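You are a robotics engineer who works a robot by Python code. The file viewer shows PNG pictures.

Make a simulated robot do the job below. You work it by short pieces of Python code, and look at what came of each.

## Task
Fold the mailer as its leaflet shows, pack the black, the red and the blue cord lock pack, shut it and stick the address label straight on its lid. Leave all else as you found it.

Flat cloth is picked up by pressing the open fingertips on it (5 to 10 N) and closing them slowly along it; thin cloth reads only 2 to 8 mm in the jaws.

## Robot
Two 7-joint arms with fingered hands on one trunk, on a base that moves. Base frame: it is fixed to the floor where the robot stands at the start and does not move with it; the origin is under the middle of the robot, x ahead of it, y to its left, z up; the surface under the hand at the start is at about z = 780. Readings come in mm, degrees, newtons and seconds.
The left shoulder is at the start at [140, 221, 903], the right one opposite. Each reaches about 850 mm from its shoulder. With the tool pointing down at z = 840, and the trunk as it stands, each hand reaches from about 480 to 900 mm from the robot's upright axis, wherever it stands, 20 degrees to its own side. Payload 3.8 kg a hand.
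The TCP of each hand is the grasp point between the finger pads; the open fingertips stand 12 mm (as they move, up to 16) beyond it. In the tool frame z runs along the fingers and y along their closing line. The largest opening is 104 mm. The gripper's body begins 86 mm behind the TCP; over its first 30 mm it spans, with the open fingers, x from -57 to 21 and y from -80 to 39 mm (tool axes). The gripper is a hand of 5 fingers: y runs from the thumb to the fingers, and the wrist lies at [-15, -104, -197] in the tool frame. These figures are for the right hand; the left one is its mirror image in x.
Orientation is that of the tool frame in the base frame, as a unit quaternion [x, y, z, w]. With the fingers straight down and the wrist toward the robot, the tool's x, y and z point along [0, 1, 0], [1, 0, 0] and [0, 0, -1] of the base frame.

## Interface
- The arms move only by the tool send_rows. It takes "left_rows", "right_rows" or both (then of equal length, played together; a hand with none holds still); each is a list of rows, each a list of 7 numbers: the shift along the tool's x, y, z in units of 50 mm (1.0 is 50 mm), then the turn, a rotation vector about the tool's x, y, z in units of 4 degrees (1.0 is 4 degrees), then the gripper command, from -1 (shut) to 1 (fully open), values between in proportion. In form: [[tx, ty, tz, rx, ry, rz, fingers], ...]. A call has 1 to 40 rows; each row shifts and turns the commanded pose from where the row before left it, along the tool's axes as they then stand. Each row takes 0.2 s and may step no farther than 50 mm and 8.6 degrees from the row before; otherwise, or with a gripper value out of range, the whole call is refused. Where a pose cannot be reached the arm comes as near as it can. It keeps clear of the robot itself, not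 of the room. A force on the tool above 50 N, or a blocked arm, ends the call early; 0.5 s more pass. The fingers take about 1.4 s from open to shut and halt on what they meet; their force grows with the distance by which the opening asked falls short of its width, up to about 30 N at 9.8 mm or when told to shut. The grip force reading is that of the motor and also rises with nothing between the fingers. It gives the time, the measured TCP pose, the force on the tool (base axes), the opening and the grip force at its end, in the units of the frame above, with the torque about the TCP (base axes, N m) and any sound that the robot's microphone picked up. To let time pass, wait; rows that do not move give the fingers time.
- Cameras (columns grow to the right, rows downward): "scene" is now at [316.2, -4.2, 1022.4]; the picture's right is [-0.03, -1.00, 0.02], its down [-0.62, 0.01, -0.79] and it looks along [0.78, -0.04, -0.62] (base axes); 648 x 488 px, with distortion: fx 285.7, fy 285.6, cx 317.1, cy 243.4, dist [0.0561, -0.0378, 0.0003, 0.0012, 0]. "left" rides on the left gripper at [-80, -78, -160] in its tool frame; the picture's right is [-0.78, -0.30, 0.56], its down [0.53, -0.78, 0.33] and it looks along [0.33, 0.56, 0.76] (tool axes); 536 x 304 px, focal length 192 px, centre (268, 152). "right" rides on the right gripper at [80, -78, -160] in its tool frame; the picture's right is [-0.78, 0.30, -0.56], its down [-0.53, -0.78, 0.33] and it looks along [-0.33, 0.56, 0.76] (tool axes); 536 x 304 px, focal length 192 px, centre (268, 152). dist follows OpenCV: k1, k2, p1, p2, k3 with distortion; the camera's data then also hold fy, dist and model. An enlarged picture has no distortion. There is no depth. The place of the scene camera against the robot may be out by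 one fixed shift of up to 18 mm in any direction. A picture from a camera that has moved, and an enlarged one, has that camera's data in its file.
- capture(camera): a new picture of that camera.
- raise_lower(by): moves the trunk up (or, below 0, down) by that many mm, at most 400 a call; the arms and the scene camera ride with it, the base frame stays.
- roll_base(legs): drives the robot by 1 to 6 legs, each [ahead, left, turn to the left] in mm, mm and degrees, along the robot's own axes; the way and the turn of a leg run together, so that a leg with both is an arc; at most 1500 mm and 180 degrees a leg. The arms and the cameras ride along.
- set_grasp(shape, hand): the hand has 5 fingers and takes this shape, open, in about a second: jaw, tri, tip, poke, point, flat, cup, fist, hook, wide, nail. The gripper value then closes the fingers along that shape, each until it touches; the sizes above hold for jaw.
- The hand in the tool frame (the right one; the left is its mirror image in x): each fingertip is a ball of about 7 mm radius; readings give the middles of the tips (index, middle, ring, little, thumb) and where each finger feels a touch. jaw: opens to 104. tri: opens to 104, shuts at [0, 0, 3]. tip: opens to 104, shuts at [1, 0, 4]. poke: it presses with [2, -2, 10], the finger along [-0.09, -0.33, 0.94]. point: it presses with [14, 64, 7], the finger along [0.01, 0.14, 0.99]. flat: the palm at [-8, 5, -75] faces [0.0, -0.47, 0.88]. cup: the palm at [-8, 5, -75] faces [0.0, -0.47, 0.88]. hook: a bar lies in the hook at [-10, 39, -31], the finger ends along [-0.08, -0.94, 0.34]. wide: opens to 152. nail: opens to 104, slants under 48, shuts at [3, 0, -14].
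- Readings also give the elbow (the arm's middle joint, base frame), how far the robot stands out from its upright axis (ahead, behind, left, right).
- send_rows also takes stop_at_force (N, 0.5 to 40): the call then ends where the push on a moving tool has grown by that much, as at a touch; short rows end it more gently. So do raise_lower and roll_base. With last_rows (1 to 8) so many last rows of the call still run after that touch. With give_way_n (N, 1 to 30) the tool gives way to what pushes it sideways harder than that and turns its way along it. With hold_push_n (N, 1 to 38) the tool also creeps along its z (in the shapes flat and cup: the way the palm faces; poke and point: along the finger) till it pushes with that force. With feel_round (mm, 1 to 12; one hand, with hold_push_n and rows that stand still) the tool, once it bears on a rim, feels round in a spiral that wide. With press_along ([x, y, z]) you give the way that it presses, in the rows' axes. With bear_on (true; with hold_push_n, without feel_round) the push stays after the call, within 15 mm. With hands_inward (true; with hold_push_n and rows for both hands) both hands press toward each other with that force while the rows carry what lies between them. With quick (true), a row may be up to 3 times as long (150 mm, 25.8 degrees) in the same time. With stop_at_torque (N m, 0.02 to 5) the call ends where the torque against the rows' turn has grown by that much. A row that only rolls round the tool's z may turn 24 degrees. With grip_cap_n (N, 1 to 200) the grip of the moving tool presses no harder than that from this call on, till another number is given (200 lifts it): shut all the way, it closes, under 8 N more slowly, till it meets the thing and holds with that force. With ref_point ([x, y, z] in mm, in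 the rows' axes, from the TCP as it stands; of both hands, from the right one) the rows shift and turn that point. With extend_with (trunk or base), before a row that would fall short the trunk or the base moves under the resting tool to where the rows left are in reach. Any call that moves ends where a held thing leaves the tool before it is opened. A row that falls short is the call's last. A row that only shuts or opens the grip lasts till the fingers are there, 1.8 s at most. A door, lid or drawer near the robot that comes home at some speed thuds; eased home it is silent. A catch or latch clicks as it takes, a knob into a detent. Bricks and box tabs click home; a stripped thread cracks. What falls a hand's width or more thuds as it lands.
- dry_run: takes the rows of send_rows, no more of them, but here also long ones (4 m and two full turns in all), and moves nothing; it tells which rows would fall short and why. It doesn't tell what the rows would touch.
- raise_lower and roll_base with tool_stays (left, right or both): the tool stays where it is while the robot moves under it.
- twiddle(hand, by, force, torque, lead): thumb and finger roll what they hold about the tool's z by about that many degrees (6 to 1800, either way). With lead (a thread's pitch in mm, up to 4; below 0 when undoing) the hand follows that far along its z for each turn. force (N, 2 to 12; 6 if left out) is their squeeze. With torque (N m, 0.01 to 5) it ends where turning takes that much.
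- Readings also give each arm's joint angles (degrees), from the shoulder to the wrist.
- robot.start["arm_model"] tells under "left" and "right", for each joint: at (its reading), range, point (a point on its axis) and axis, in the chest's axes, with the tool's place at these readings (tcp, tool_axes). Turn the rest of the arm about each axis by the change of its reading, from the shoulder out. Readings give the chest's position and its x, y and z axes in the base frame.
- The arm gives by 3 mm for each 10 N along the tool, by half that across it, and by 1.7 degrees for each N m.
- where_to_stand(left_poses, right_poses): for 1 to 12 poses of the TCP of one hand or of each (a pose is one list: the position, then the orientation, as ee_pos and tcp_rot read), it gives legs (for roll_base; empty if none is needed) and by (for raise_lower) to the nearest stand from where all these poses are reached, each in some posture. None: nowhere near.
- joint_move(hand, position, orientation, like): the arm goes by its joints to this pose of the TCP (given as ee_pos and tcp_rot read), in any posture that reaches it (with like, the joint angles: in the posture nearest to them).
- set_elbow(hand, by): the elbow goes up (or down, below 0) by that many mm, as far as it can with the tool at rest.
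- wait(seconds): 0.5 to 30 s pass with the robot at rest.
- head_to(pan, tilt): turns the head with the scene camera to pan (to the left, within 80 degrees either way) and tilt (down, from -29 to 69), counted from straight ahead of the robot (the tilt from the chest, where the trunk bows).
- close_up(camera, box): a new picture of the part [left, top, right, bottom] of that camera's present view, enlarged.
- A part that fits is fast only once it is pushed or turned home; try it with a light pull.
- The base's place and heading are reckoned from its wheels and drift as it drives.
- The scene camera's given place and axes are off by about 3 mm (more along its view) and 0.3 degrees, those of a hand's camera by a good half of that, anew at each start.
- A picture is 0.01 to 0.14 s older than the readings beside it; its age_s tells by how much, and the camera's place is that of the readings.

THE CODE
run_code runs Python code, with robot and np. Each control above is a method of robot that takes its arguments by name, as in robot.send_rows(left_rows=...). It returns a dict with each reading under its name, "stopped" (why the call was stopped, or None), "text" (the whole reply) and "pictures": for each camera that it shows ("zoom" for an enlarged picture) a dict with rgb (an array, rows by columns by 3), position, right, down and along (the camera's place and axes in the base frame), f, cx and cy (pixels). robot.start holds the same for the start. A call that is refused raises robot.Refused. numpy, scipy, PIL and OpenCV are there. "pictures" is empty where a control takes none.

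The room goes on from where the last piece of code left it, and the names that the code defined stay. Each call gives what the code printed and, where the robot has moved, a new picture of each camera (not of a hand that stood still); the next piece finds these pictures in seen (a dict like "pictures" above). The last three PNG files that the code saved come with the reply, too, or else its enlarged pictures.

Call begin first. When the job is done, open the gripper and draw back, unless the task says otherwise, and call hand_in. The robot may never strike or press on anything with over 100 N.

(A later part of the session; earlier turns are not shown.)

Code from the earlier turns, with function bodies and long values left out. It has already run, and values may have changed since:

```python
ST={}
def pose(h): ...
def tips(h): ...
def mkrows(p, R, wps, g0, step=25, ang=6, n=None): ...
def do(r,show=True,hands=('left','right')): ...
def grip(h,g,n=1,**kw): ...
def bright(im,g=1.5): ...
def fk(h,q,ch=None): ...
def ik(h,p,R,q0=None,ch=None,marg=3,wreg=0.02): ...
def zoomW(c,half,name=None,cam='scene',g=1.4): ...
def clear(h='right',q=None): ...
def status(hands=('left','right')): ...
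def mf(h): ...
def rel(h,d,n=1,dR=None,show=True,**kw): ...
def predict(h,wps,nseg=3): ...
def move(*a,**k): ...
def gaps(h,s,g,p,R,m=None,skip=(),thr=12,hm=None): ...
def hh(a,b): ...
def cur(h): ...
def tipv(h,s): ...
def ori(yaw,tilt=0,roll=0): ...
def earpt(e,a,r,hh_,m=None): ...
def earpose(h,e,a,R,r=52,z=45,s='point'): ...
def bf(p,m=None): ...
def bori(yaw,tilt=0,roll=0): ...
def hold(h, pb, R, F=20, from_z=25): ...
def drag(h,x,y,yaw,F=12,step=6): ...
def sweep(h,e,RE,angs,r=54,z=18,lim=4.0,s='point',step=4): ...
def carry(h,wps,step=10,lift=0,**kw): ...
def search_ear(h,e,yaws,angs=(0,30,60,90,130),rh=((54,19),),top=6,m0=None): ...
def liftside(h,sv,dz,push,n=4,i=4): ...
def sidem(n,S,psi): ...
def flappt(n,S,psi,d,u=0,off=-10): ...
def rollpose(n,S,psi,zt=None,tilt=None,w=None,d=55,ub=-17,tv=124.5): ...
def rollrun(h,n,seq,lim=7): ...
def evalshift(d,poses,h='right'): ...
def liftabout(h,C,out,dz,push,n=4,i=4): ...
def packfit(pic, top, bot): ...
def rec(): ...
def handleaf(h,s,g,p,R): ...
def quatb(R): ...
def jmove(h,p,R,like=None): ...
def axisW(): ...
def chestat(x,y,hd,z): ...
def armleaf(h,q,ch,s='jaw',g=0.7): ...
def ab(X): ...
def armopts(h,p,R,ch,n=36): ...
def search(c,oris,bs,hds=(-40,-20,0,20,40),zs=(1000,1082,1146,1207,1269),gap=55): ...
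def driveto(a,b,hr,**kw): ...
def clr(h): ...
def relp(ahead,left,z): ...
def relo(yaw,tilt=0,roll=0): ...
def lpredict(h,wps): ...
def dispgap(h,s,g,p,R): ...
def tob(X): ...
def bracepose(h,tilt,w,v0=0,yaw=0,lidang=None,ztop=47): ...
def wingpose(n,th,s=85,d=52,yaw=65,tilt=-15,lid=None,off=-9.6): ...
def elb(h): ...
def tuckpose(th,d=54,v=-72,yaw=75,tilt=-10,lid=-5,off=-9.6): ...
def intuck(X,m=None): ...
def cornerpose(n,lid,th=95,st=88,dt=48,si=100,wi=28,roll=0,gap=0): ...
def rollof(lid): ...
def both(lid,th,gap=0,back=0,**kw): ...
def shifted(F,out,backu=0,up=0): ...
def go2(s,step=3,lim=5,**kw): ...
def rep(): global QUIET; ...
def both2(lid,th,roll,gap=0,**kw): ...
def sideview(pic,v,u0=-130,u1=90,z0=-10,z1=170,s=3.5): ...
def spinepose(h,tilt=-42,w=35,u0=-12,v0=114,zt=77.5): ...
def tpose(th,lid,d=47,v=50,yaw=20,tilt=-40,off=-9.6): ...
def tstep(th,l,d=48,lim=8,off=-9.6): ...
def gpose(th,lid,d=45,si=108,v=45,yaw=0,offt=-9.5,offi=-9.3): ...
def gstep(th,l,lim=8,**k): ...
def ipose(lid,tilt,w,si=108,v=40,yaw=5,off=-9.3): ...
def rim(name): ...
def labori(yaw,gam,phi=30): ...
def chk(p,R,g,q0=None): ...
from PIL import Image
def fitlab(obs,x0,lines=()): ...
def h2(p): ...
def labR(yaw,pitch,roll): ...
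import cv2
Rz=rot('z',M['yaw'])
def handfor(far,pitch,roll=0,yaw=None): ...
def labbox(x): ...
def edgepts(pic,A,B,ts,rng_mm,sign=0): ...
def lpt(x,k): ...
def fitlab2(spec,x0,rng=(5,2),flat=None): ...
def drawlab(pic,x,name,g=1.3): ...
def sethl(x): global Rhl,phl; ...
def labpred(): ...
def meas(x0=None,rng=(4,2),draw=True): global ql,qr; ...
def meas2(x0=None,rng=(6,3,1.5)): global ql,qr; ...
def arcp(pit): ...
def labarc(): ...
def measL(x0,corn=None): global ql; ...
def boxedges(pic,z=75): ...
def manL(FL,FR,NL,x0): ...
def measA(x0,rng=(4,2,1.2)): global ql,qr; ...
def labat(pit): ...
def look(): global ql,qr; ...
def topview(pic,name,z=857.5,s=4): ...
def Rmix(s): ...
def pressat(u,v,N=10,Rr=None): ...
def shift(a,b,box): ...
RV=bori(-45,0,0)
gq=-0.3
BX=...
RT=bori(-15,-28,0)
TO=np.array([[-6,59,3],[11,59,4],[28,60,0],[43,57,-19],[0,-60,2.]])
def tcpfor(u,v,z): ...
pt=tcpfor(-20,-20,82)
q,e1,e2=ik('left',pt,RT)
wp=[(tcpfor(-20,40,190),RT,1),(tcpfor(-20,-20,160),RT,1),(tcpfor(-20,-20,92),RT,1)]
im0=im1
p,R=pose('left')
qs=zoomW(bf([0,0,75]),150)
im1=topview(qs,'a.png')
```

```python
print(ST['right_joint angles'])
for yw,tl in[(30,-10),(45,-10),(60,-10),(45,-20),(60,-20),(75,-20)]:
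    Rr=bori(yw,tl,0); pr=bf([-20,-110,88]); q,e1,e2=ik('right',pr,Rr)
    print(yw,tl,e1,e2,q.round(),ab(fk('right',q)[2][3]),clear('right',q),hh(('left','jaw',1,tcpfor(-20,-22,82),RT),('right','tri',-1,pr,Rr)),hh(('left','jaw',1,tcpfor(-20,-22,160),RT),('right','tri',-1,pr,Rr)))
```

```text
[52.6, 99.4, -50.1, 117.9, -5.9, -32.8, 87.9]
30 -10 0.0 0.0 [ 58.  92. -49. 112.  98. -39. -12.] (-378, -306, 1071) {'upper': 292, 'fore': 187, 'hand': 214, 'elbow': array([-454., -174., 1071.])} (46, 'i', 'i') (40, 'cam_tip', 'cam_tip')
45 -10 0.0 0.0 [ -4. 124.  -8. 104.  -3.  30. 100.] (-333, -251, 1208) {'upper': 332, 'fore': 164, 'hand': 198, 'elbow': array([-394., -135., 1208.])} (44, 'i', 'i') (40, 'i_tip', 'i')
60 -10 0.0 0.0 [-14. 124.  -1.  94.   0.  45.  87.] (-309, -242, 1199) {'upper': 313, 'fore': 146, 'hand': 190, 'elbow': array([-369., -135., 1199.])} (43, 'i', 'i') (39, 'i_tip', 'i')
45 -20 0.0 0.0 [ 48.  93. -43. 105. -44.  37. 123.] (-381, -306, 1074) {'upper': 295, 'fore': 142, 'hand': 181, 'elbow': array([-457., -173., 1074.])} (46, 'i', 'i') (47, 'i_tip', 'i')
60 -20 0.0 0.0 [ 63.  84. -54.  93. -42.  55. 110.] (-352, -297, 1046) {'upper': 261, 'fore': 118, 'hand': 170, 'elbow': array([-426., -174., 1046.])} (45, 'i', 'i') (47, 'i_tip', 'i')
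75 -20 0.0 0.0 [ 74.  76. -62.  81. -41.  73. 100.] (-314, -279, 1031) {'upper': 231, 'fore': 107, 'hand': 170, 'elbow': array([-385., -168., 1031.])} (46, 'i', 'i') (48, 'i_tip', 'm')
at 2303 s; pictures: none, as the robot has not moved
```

```python
Rr=bori(25,-25,0); pr=bf([-20,-132,55])
for dv in(0,2,4): print(gaps('right','tri',-1,pr+Rz@[0,dv,0],Rr,thr=10))
print(hh(('left','jaw',1,tcpfor(-20,-22,82),RT),('right','tri',-1,pr,Rr)),hh(('left','jaw',1,tcpfor(-20,-22,160),RT),('right','tri',-1,pr,Rr)))
wp=[(bf([20,-190,160]),Rr,-1),(bf([-20,-160,70]),Rr,-1),(pr,Rr,-1)]
for i,w in enumerate(wp): print(predict('right',wp[:i+1]),gaps('right','tri',-1,w[0],w[1],thr=30))
r=move(right=wp,step=10,ang=4,dry=True)
```

```text
{'i/lid': 8.3, 'i/eFR': -2.5, 'i_tip/eFR': -2.8, 'i/SR': -4.6, 'i_tip/SR': -3.3, 'm/SR': 9.8, 'i/spR': -3.2, 'i_tip/spR': 9.6, 'i/IR': 4.4, 'i_tip/IR': 5.8, 'i/wR': 6.9, 'i_tip/wR': 8.2}
{'i/lid': 6.3, 'i/eFR': -4.2, 'i_tip/eFR': -4.8, 't_tip/eFR': 9.2, 'i/SR': -6.6, 'i_tip/SR': -5.3, 'm/SR': 7.8, 't_tip/SR': 8.2, 'i/spR': -5.1, 'i_tip/spR': 8.9, 'm/spR': 9.0, 'i/IR': 2.4, 'i_tip/IR': 3.8, 'i/wR': 4.9, 'i_tip/wR': 6.2}
{'i/lid': 4.3, 'i/eFR': -5.4, 'i_tip/eFR': -6.8, 'm/eFR': 9.3, 'm_tip/eFR': 8.4, 't_tip/eFR': 7.2, 'i/SR': -8.6, 'i_tip/SR': -7.3, 'm/SR': 5.8, 'm_tip/SR': 8.2, 't/SR': 9.1, 't_tip/SR': 6.2, 'i/spR': -6.9, 'i_tip/spR': 8.5, 'm/spR': 7.0, 'i/IR': 0.4, 'i_tip/IR': 1.8, 'i/wR': 2.9, 'i_tip/wR': 4.2}
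(28, 'cam_tip', 'cam_tip') (56, 'cam_tip', 'cam_tip')
(111, 0, array([ 13.4, 118.8, -21.2, 100.9,  11. ,  21.8,  95.2])) {}
(111, 0, array([ 27.7, 108. , -39.8, 111.4,  10.7,  11.3,  81.8])) {'i/eFR': 28.7, 'i_tip/eFR': 26.5, 'i/SR': 24.5, 'i_tip/SR': 24.7, 'i/spR': 25.5, 'i_tip/spR': 26.0}
(111, 0, array([ 26.2, 104.9, -38.3, 114.6,   9.6,   5.7,  81. ])) {'t/F': 26.2, 'i/lid': 8.3, 'i_tip/lid': 14.6, 'm/lid': 22.6, 'm_tip/lid': 27.8, 't/lid': 29.5, 'i/eFR': -2.5, 'i_tip/eFR': -2.8, 'm/eFR': 12.9, 'm_tip/eFR': 12.4, 't/eFR': 14.5, 't_tip/eFR': 11.2, 'i/eBR': 15.0, 'i_tip/eBR': 14.6, 'm/eBR': 16.3, 'm_tip/eBR': 16.5, 't_tip/eBR': 27.6, 'i/SR': -4.6, 'i_tip/SR': -3.3, 'm/SR': 9.8, 'm_tip/SR': 12.2, 't/SR': 13.1, 't_tip/SR': 10.2, 'i/spR': -3.2, 'i_tip/spR': 9.6, 'm/spR': 11.0, 'm_tip/spR': 18.9, 't/spR': 19.2, 't_tip/spR': 23.4, 'i/IR': 4.4, 'i_tip/IR': 5.8, 'm/IR': 18.9, 'm_tip/IR': 21.3, 't/IR': 22.2, 't_tip/IR': 19.3, 'i/wR': 6.9, 'i_tip/wR': 8.2, 'm/wR': 21.3, 'm_tip/wR': 23.7, 't/wR': 24.6, 't_tip/wR': 21.7}
every row is in reach
right fingertips at the last pose, as now bent (base frame): [[557.0, 355.0, 838.0], [569.0, 343.0, 838.0], [553.0, 301.0, 885.0], [559.0, 291.0, 890.0], [549.0, 333.0, 829.0]]
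at 2303 s; pictures: scene
```

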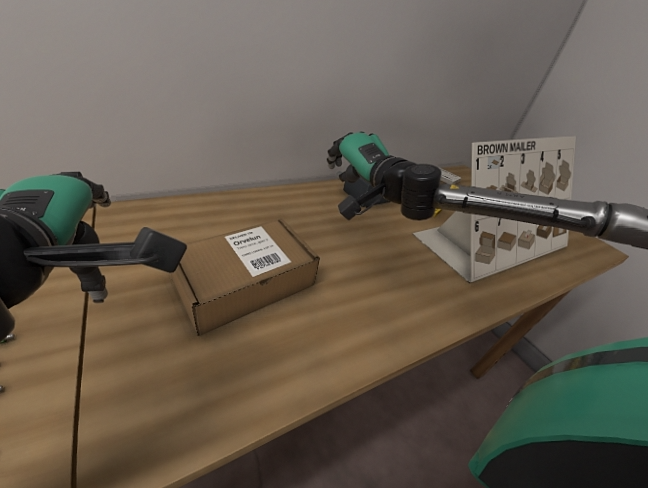

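```python
Rr=bori(33,-25,0); pr=bf([-20,-139,55]); RT=bori(-25,-28,0)
g_=gaps('right','tri',-1,pr,Rr,thr=8); print(g_)
print(hh(('left','jaw',1,tcpfor(-20,-28,82),RT),('right','tri',-1,pr,Rr)),gaps('left','jaw',1,tcpfor(-20,-14,82),RT,thr=15))
assert min(g_.values())>0.5
im0=im1
grip('right',-1,2,grip_cap_n=10)
wp=[(bf([20,-190,160]),Rr,-1),(bf([-20,-165,70]),Rr,-1)]
move(right=wp,step=10,ang=4,show=False); r=move(right=[(pr,Rr,-1)],step=3,stop_at_force=3); print(clr('right'))
wp=[(tcpfor(-20,40,190),RT,1),(tcpfor(-20,-12,160),RT,1),(tcpfor(-20,-12,90),RT,1)]
move(left=wp,step=10,ang=4,show=False,stop_at_force=6)
r=rel('left',[0,0,-14],14,stop_at_force=1.5,show=False)
r=rel('left',[0,0,0],10,hold_push_n=6,press=[0,0,-1],show=False); print(tob(pose('left')[0]),Rz.T@mf('left'))
for i in range(3):
    p,R=pose('left'); rows=mkrows(p,R,[(p+Rz@[0,-5,0],R,1)],1,n=[5])+[[0,0,0,0,0,0,1]]*4
    r=do(robot.send_rows(left_rows=rows,hold_push_n=6,press_along=[float(x) for x in R.T@np.array([0,0,-1.])]),False)
    print(tob(pose('left')[0]),'left',(Rz.T@mf('left')).round(1),'right',(Rz.T@mf('right')).round(1))
zoomW(bf([-20,-40,80]),130,'b.png')
```

```text
{'i/eFR': 3.5, 'i_tip/eFR': 3.9, 'i/SR': 1.8, 'i_tip/SR': 3.3, 'i/spR': 3.2}
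(69, 'i_tip', 'i') {'i/lid': 4.8, 'i_tip/lid': -1.2, 'm/lid': 5.8, 'm_tip/lid': -1.2, 'r/lid': 8.8, 'r_tip/lid': 2.3}
  right tri p [  43.9 -200.5  961.8] F [-0.  -0.4  0.5] w 0.0 gf 9.5 idx [  51.8 -193.8  960.3] th [  42.8 -201.5  958.3] clr 181
  right tri p [ -9.6 -98.3 837.3] F [-0.7 -0.3 -0.2] w 0.0 gf 10.0 idx [ -8.8 -88.7 835.8] th [-11.5 -98.2 834.3] clr 132
{'hand': 137, 'part': 'wrist_tip', 'upper': 320, 'fore': 142, 'elbow': (-377, -295, 1142)}
STOPPED: stopped in row 13 (left hand): the force on the tool changed by as much as was asked; the commanded pose now lies on the row's line, as far along as the tool go
  touch left m W[ 11.8  25.3 855. ]
  touch left i W[ -0.9  14.9 855.4] m W[ 15.7  27.4 855.9]
[-73.2   1.9  55.2] [ 0.9 -0.   5.5]
  touch left i W[ -2.4  12.3 854.9]
[-73.1  -1.3  56.8] left [1.7 2.5 6.5] right [0.2 0.1 0.1]
  touch left i W[ -3.8   8.2 855.5]
[-74.   -7.   57.4] left [0.6 2.9 6.1] right [-0.1 -0.3 -0. ]
  touch left i W[ -5.9   0.8 853.7]
[-74.6 -13.9  55.6] left [-0.2  2.9  5.8] right [-0.1 -0.1  0.1]
at 2335 s; pictures: scene, right, left, b.png
```

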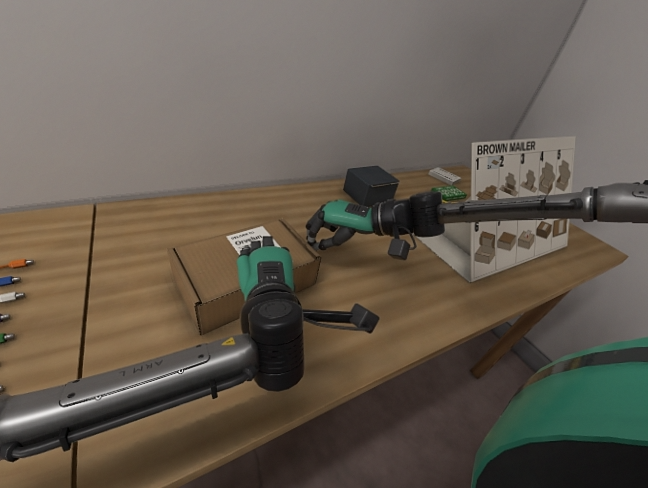

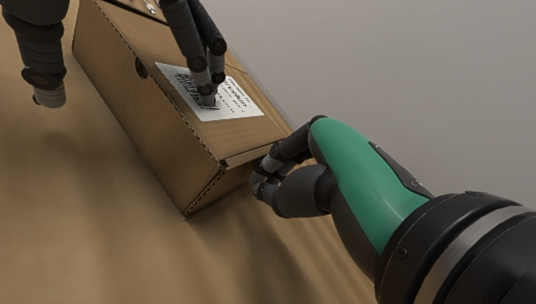

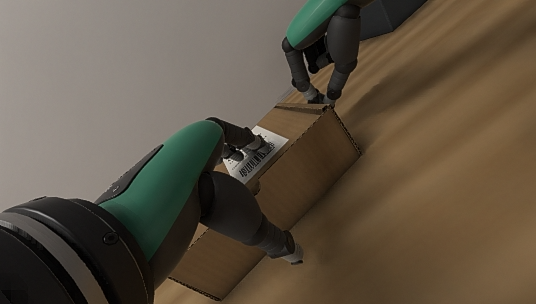

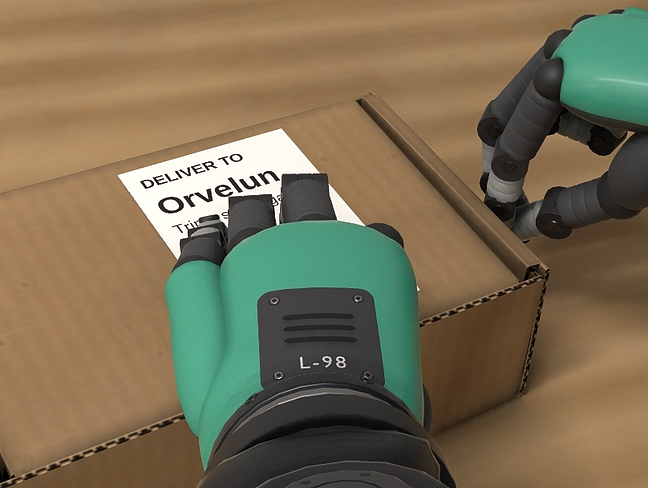

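```python
p,R=pose('left'); move(left=[(p+[0,0,20],R,1)],step=4,show=False); move(left=[(p+[0,0,100],R,1),(tcpfor(50,215,215),R,1)],step=10)
p,R=pose('right'); move(right=[(p+Rz@[0,-20,0],R,-1),(p+Rz@[10,-45,110],R,-1)],step=8); print(clr('right'))
qs=zoomW(bf([0,0,75]),150); im1=topview(qs,'a.png')
for nm,bx in BX.items(): print(nm,shift(im0,im1,bx))
q=zoomW(bf([-56,10,75]),30); Image.fromarray(cv2.resize(bright(q['rgb'],1.3),None,fx=1.5,fy=1.5,interpolation=cv2.INTER_CUBIC)).save('b.png')
```

```text
left jaw p [ 74.2 258.6 973.9] F [-0.  -1.2  0. ] w 103.6 gf 0.1 idx [114.  222.7 998.2] th [ 31.  288.5 944.4] 
  right tri p [  -6.7 -145.4  948.2] F [-0.7  0.6  0. ] w 0.0 gf 10.2 idx [  -5.9 -135.8  946.7] th [  -8.7 -145.3  945.2] clr 105
{'hand': 110, 'part': 'wrist_tip', 'upper': 372, 'fore': 115, 'elbow': (-389, -266, 1216)}
labeltop (np.float64(2.75), np.float64(0.5), 0.96)
labelbot (np.float64(3.0), np.float64(0.5), 0.95)
notch (np.float64(3.0), np.float64(0.75), 0.98)
cornerFL (np.float64(3.0), np.float64(1.0), 0.98)
cornerFR (np.float64(3.0), np.float64(0.25), 0.99)
cornerRL (np.float64(4.75), np.float64(-11.25), 0.67)
cornerRR (np.float64(2.5), np.float64(0.25), 0.98)
at 2348 s; pictures: scene, right, left, a.png, b.png
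```

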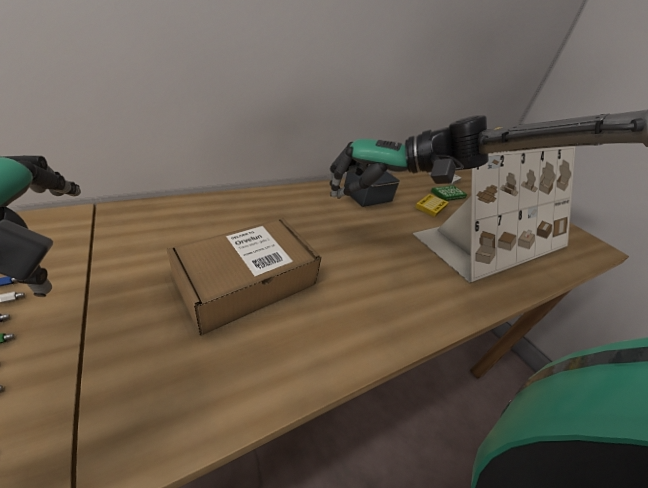

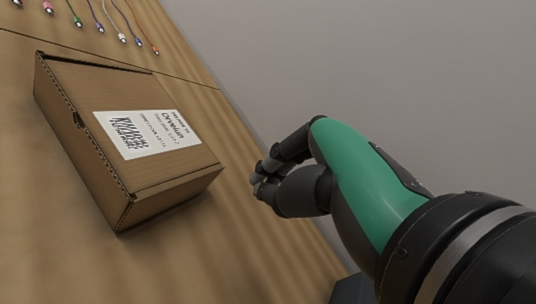

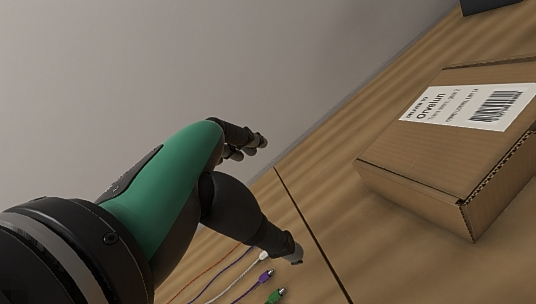

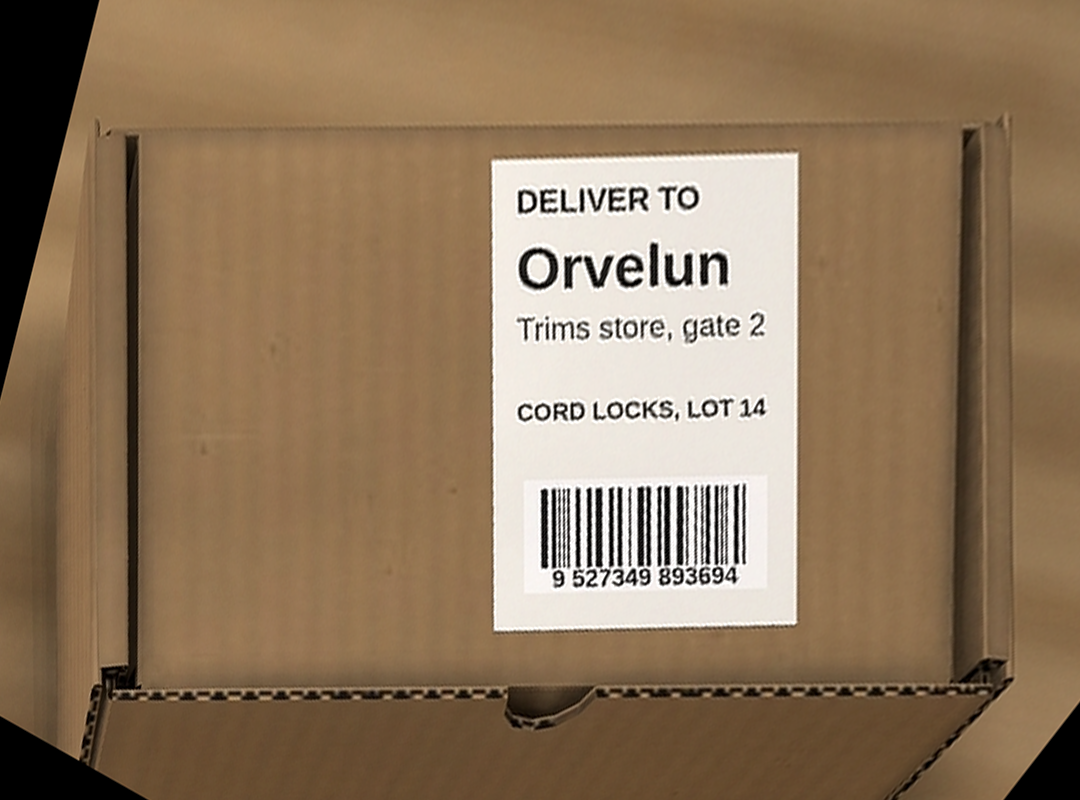

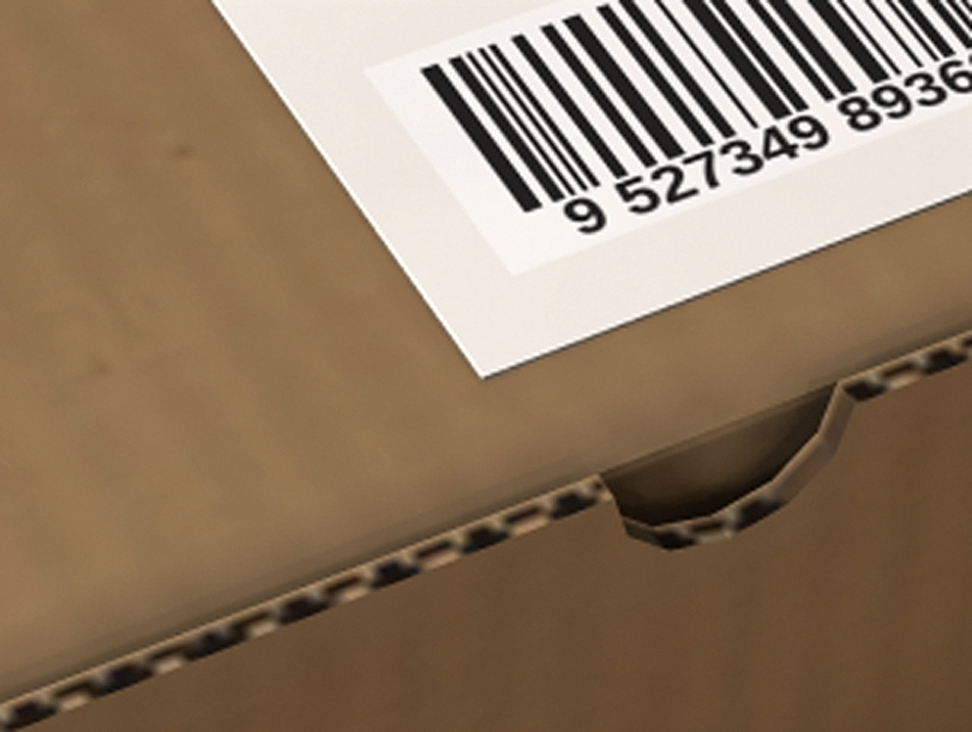

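```python
p,R=pose('right'); pl,Rl_=pose('left')
move(right=[(p+[0,0,30],R,1)],left=[(pl+[0,0,30],Rl_,1)],step=8,show=False)
grip('right',1,2,grip_cap_n=200)
print(clr('right'),elb('left'),elb('right'))
x,y,hd=axisW(); a0=ab(np.array([x,y,0])); print(a0,hd)
r=driveto(a0[0]-160,a0[1],hd+18)
status(); print(clr('right'))
```

```text
right tri p [  -7.1 -145.7  977.8] F [-1.2 -0.6  0. ] w 97.2 gf 0.0 idx [  38.4 -116.4  998.1] th [ -56.  -166.7  950.9] clr 113
{'hand': 118, 'part': 'wrist_tip', 'upper': 385, 'fore': 123, 'elbow': (-393, -257, 1232)} (-320, 629, 1045) (-393, -259, 1231)
(-561, 183, 0) -8.5
axis (-712, 185, 0) hr 9.1 None
  left jaw p [ -72.6  303.4 1003.3] F [ 1.  -0.4  0.4] w 103.6 gf 0.0 idx [ -33.3  267.  1027.8] th [-115.3  333.8  973.7] 
  right tri p [-153.1  -98.1  977.6] F [-0.7  0.1 -0.1] w 97.1 gf 0.0 idx [-106.   -68.2  999.1] th [-202.1 -118.9  950.8] clr 201
{'hand': 214, 'part': 'palm', 'upper': 515, 'fore': 226, 'elbow': (-547, -258, 1232)}
at 2352 s; pictures: scene, right, left
```

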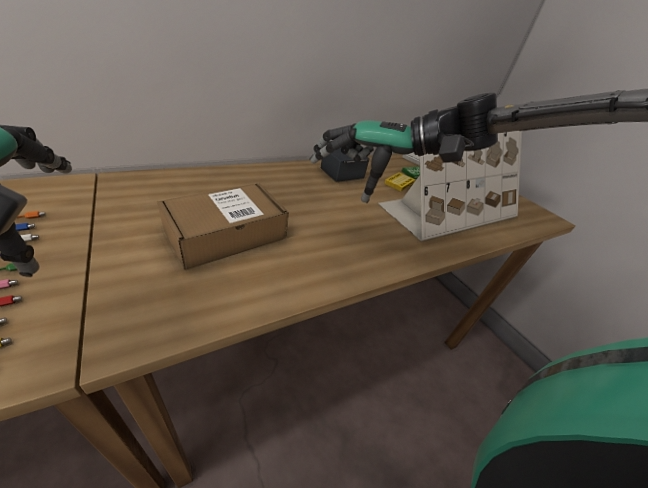

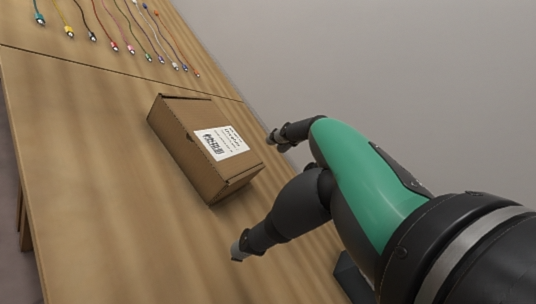

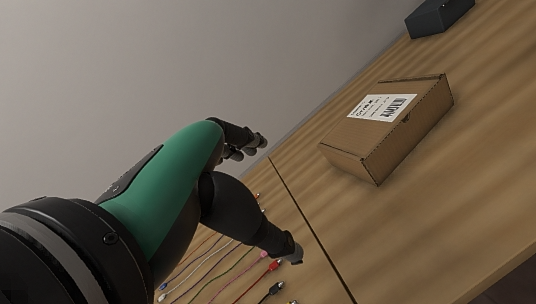

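```python
p,R=pose('right')
wp=[(p+[0,0,130],R,1)]
print(predict('right',wp))
try: move(right=wp,step=12,show=False)
except Exception as e: print(e)
do(robot.wait(seconds=20))
q=zoomW(bf([0,0,45]),170); Image.fromarray(cv2.resize(bright(q['rgb'],1.3),None,fx=1.6,fy=1.6,interpolation=cv2.INTER_CUBIC)).save('a.png')
q=robot.close_up(camera='scene',box=[300,105,540,265])['pictures']['zoom']; Image.fromarray(cv2.resize(bright(q['rgb'],1.3),None,fx=1.6,fy=1.6,interpolation=cv2.INTER_CUBIC)).save('b.png')
Image.fromarray(robot.start['pictures']['scene']['rgb']).save('c.png')
```

```text
(215, 0, array([ 18.3, 140.1, -22.1,  92.2,  22.6,  47.4, 100.9]))
  left jaw p [ -74.   304.2 1004.9] F [-0.9 -0.5  0.4] w 103.6 gf 0.0 idx [ -34.7  267.9 1029.6] th [-116.6  334.6  975.1] 
  right tri p [-154.1  -96.7 1107. ] F [-0.7  0.2  0.1] w 97.1 gf 0.0 idx [-107.   -66.8 1128.5] th [-203.1 -117.5 1080.2] clr 246
at 2377 s; pictures: scene, right, a.png, b.png, c.png
```

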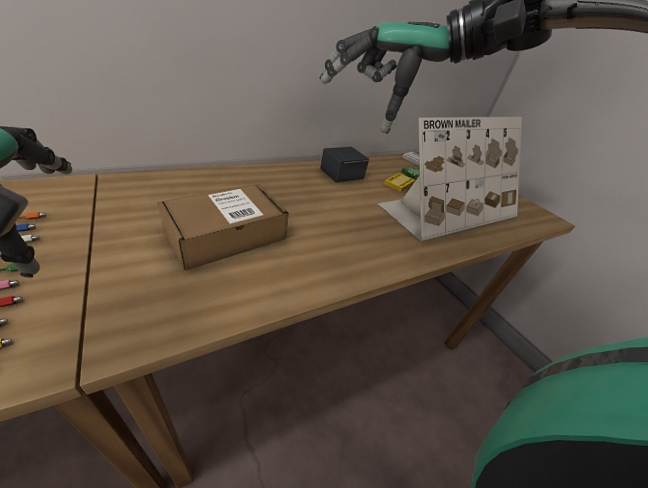

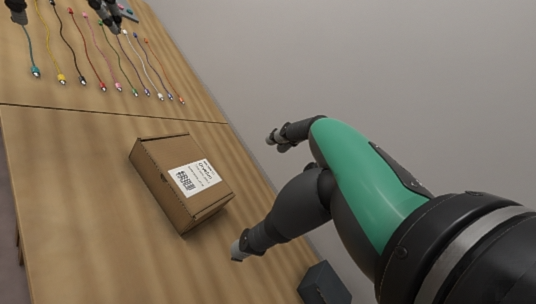

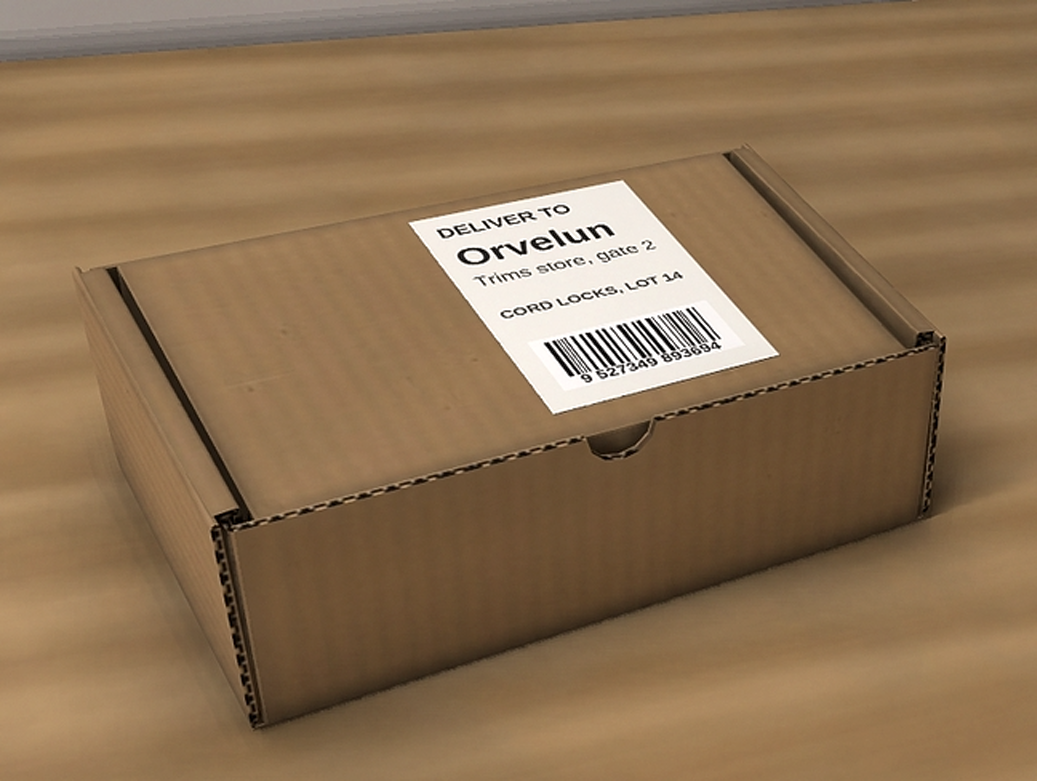

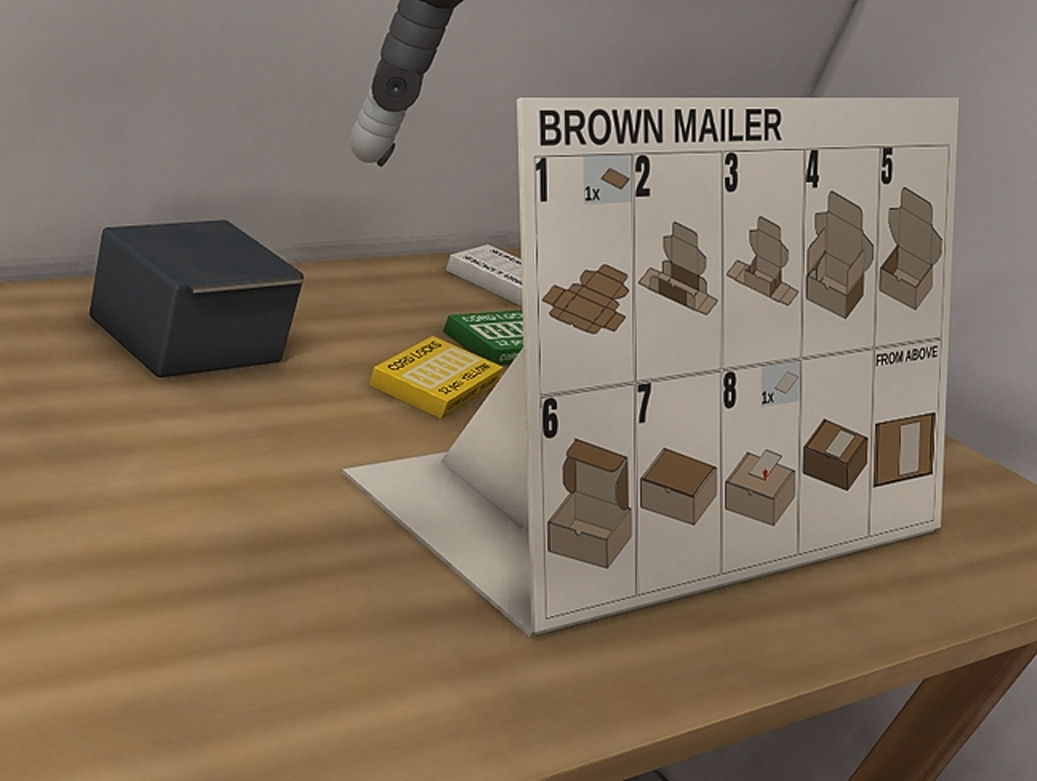

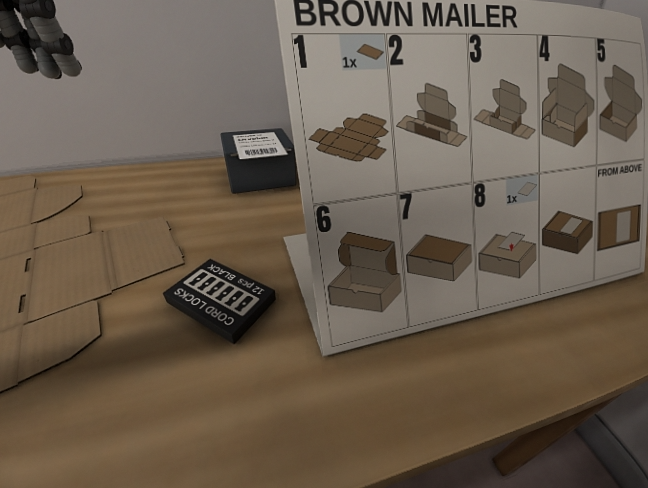

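Request:
hand_in()

```text
Handed in.
```

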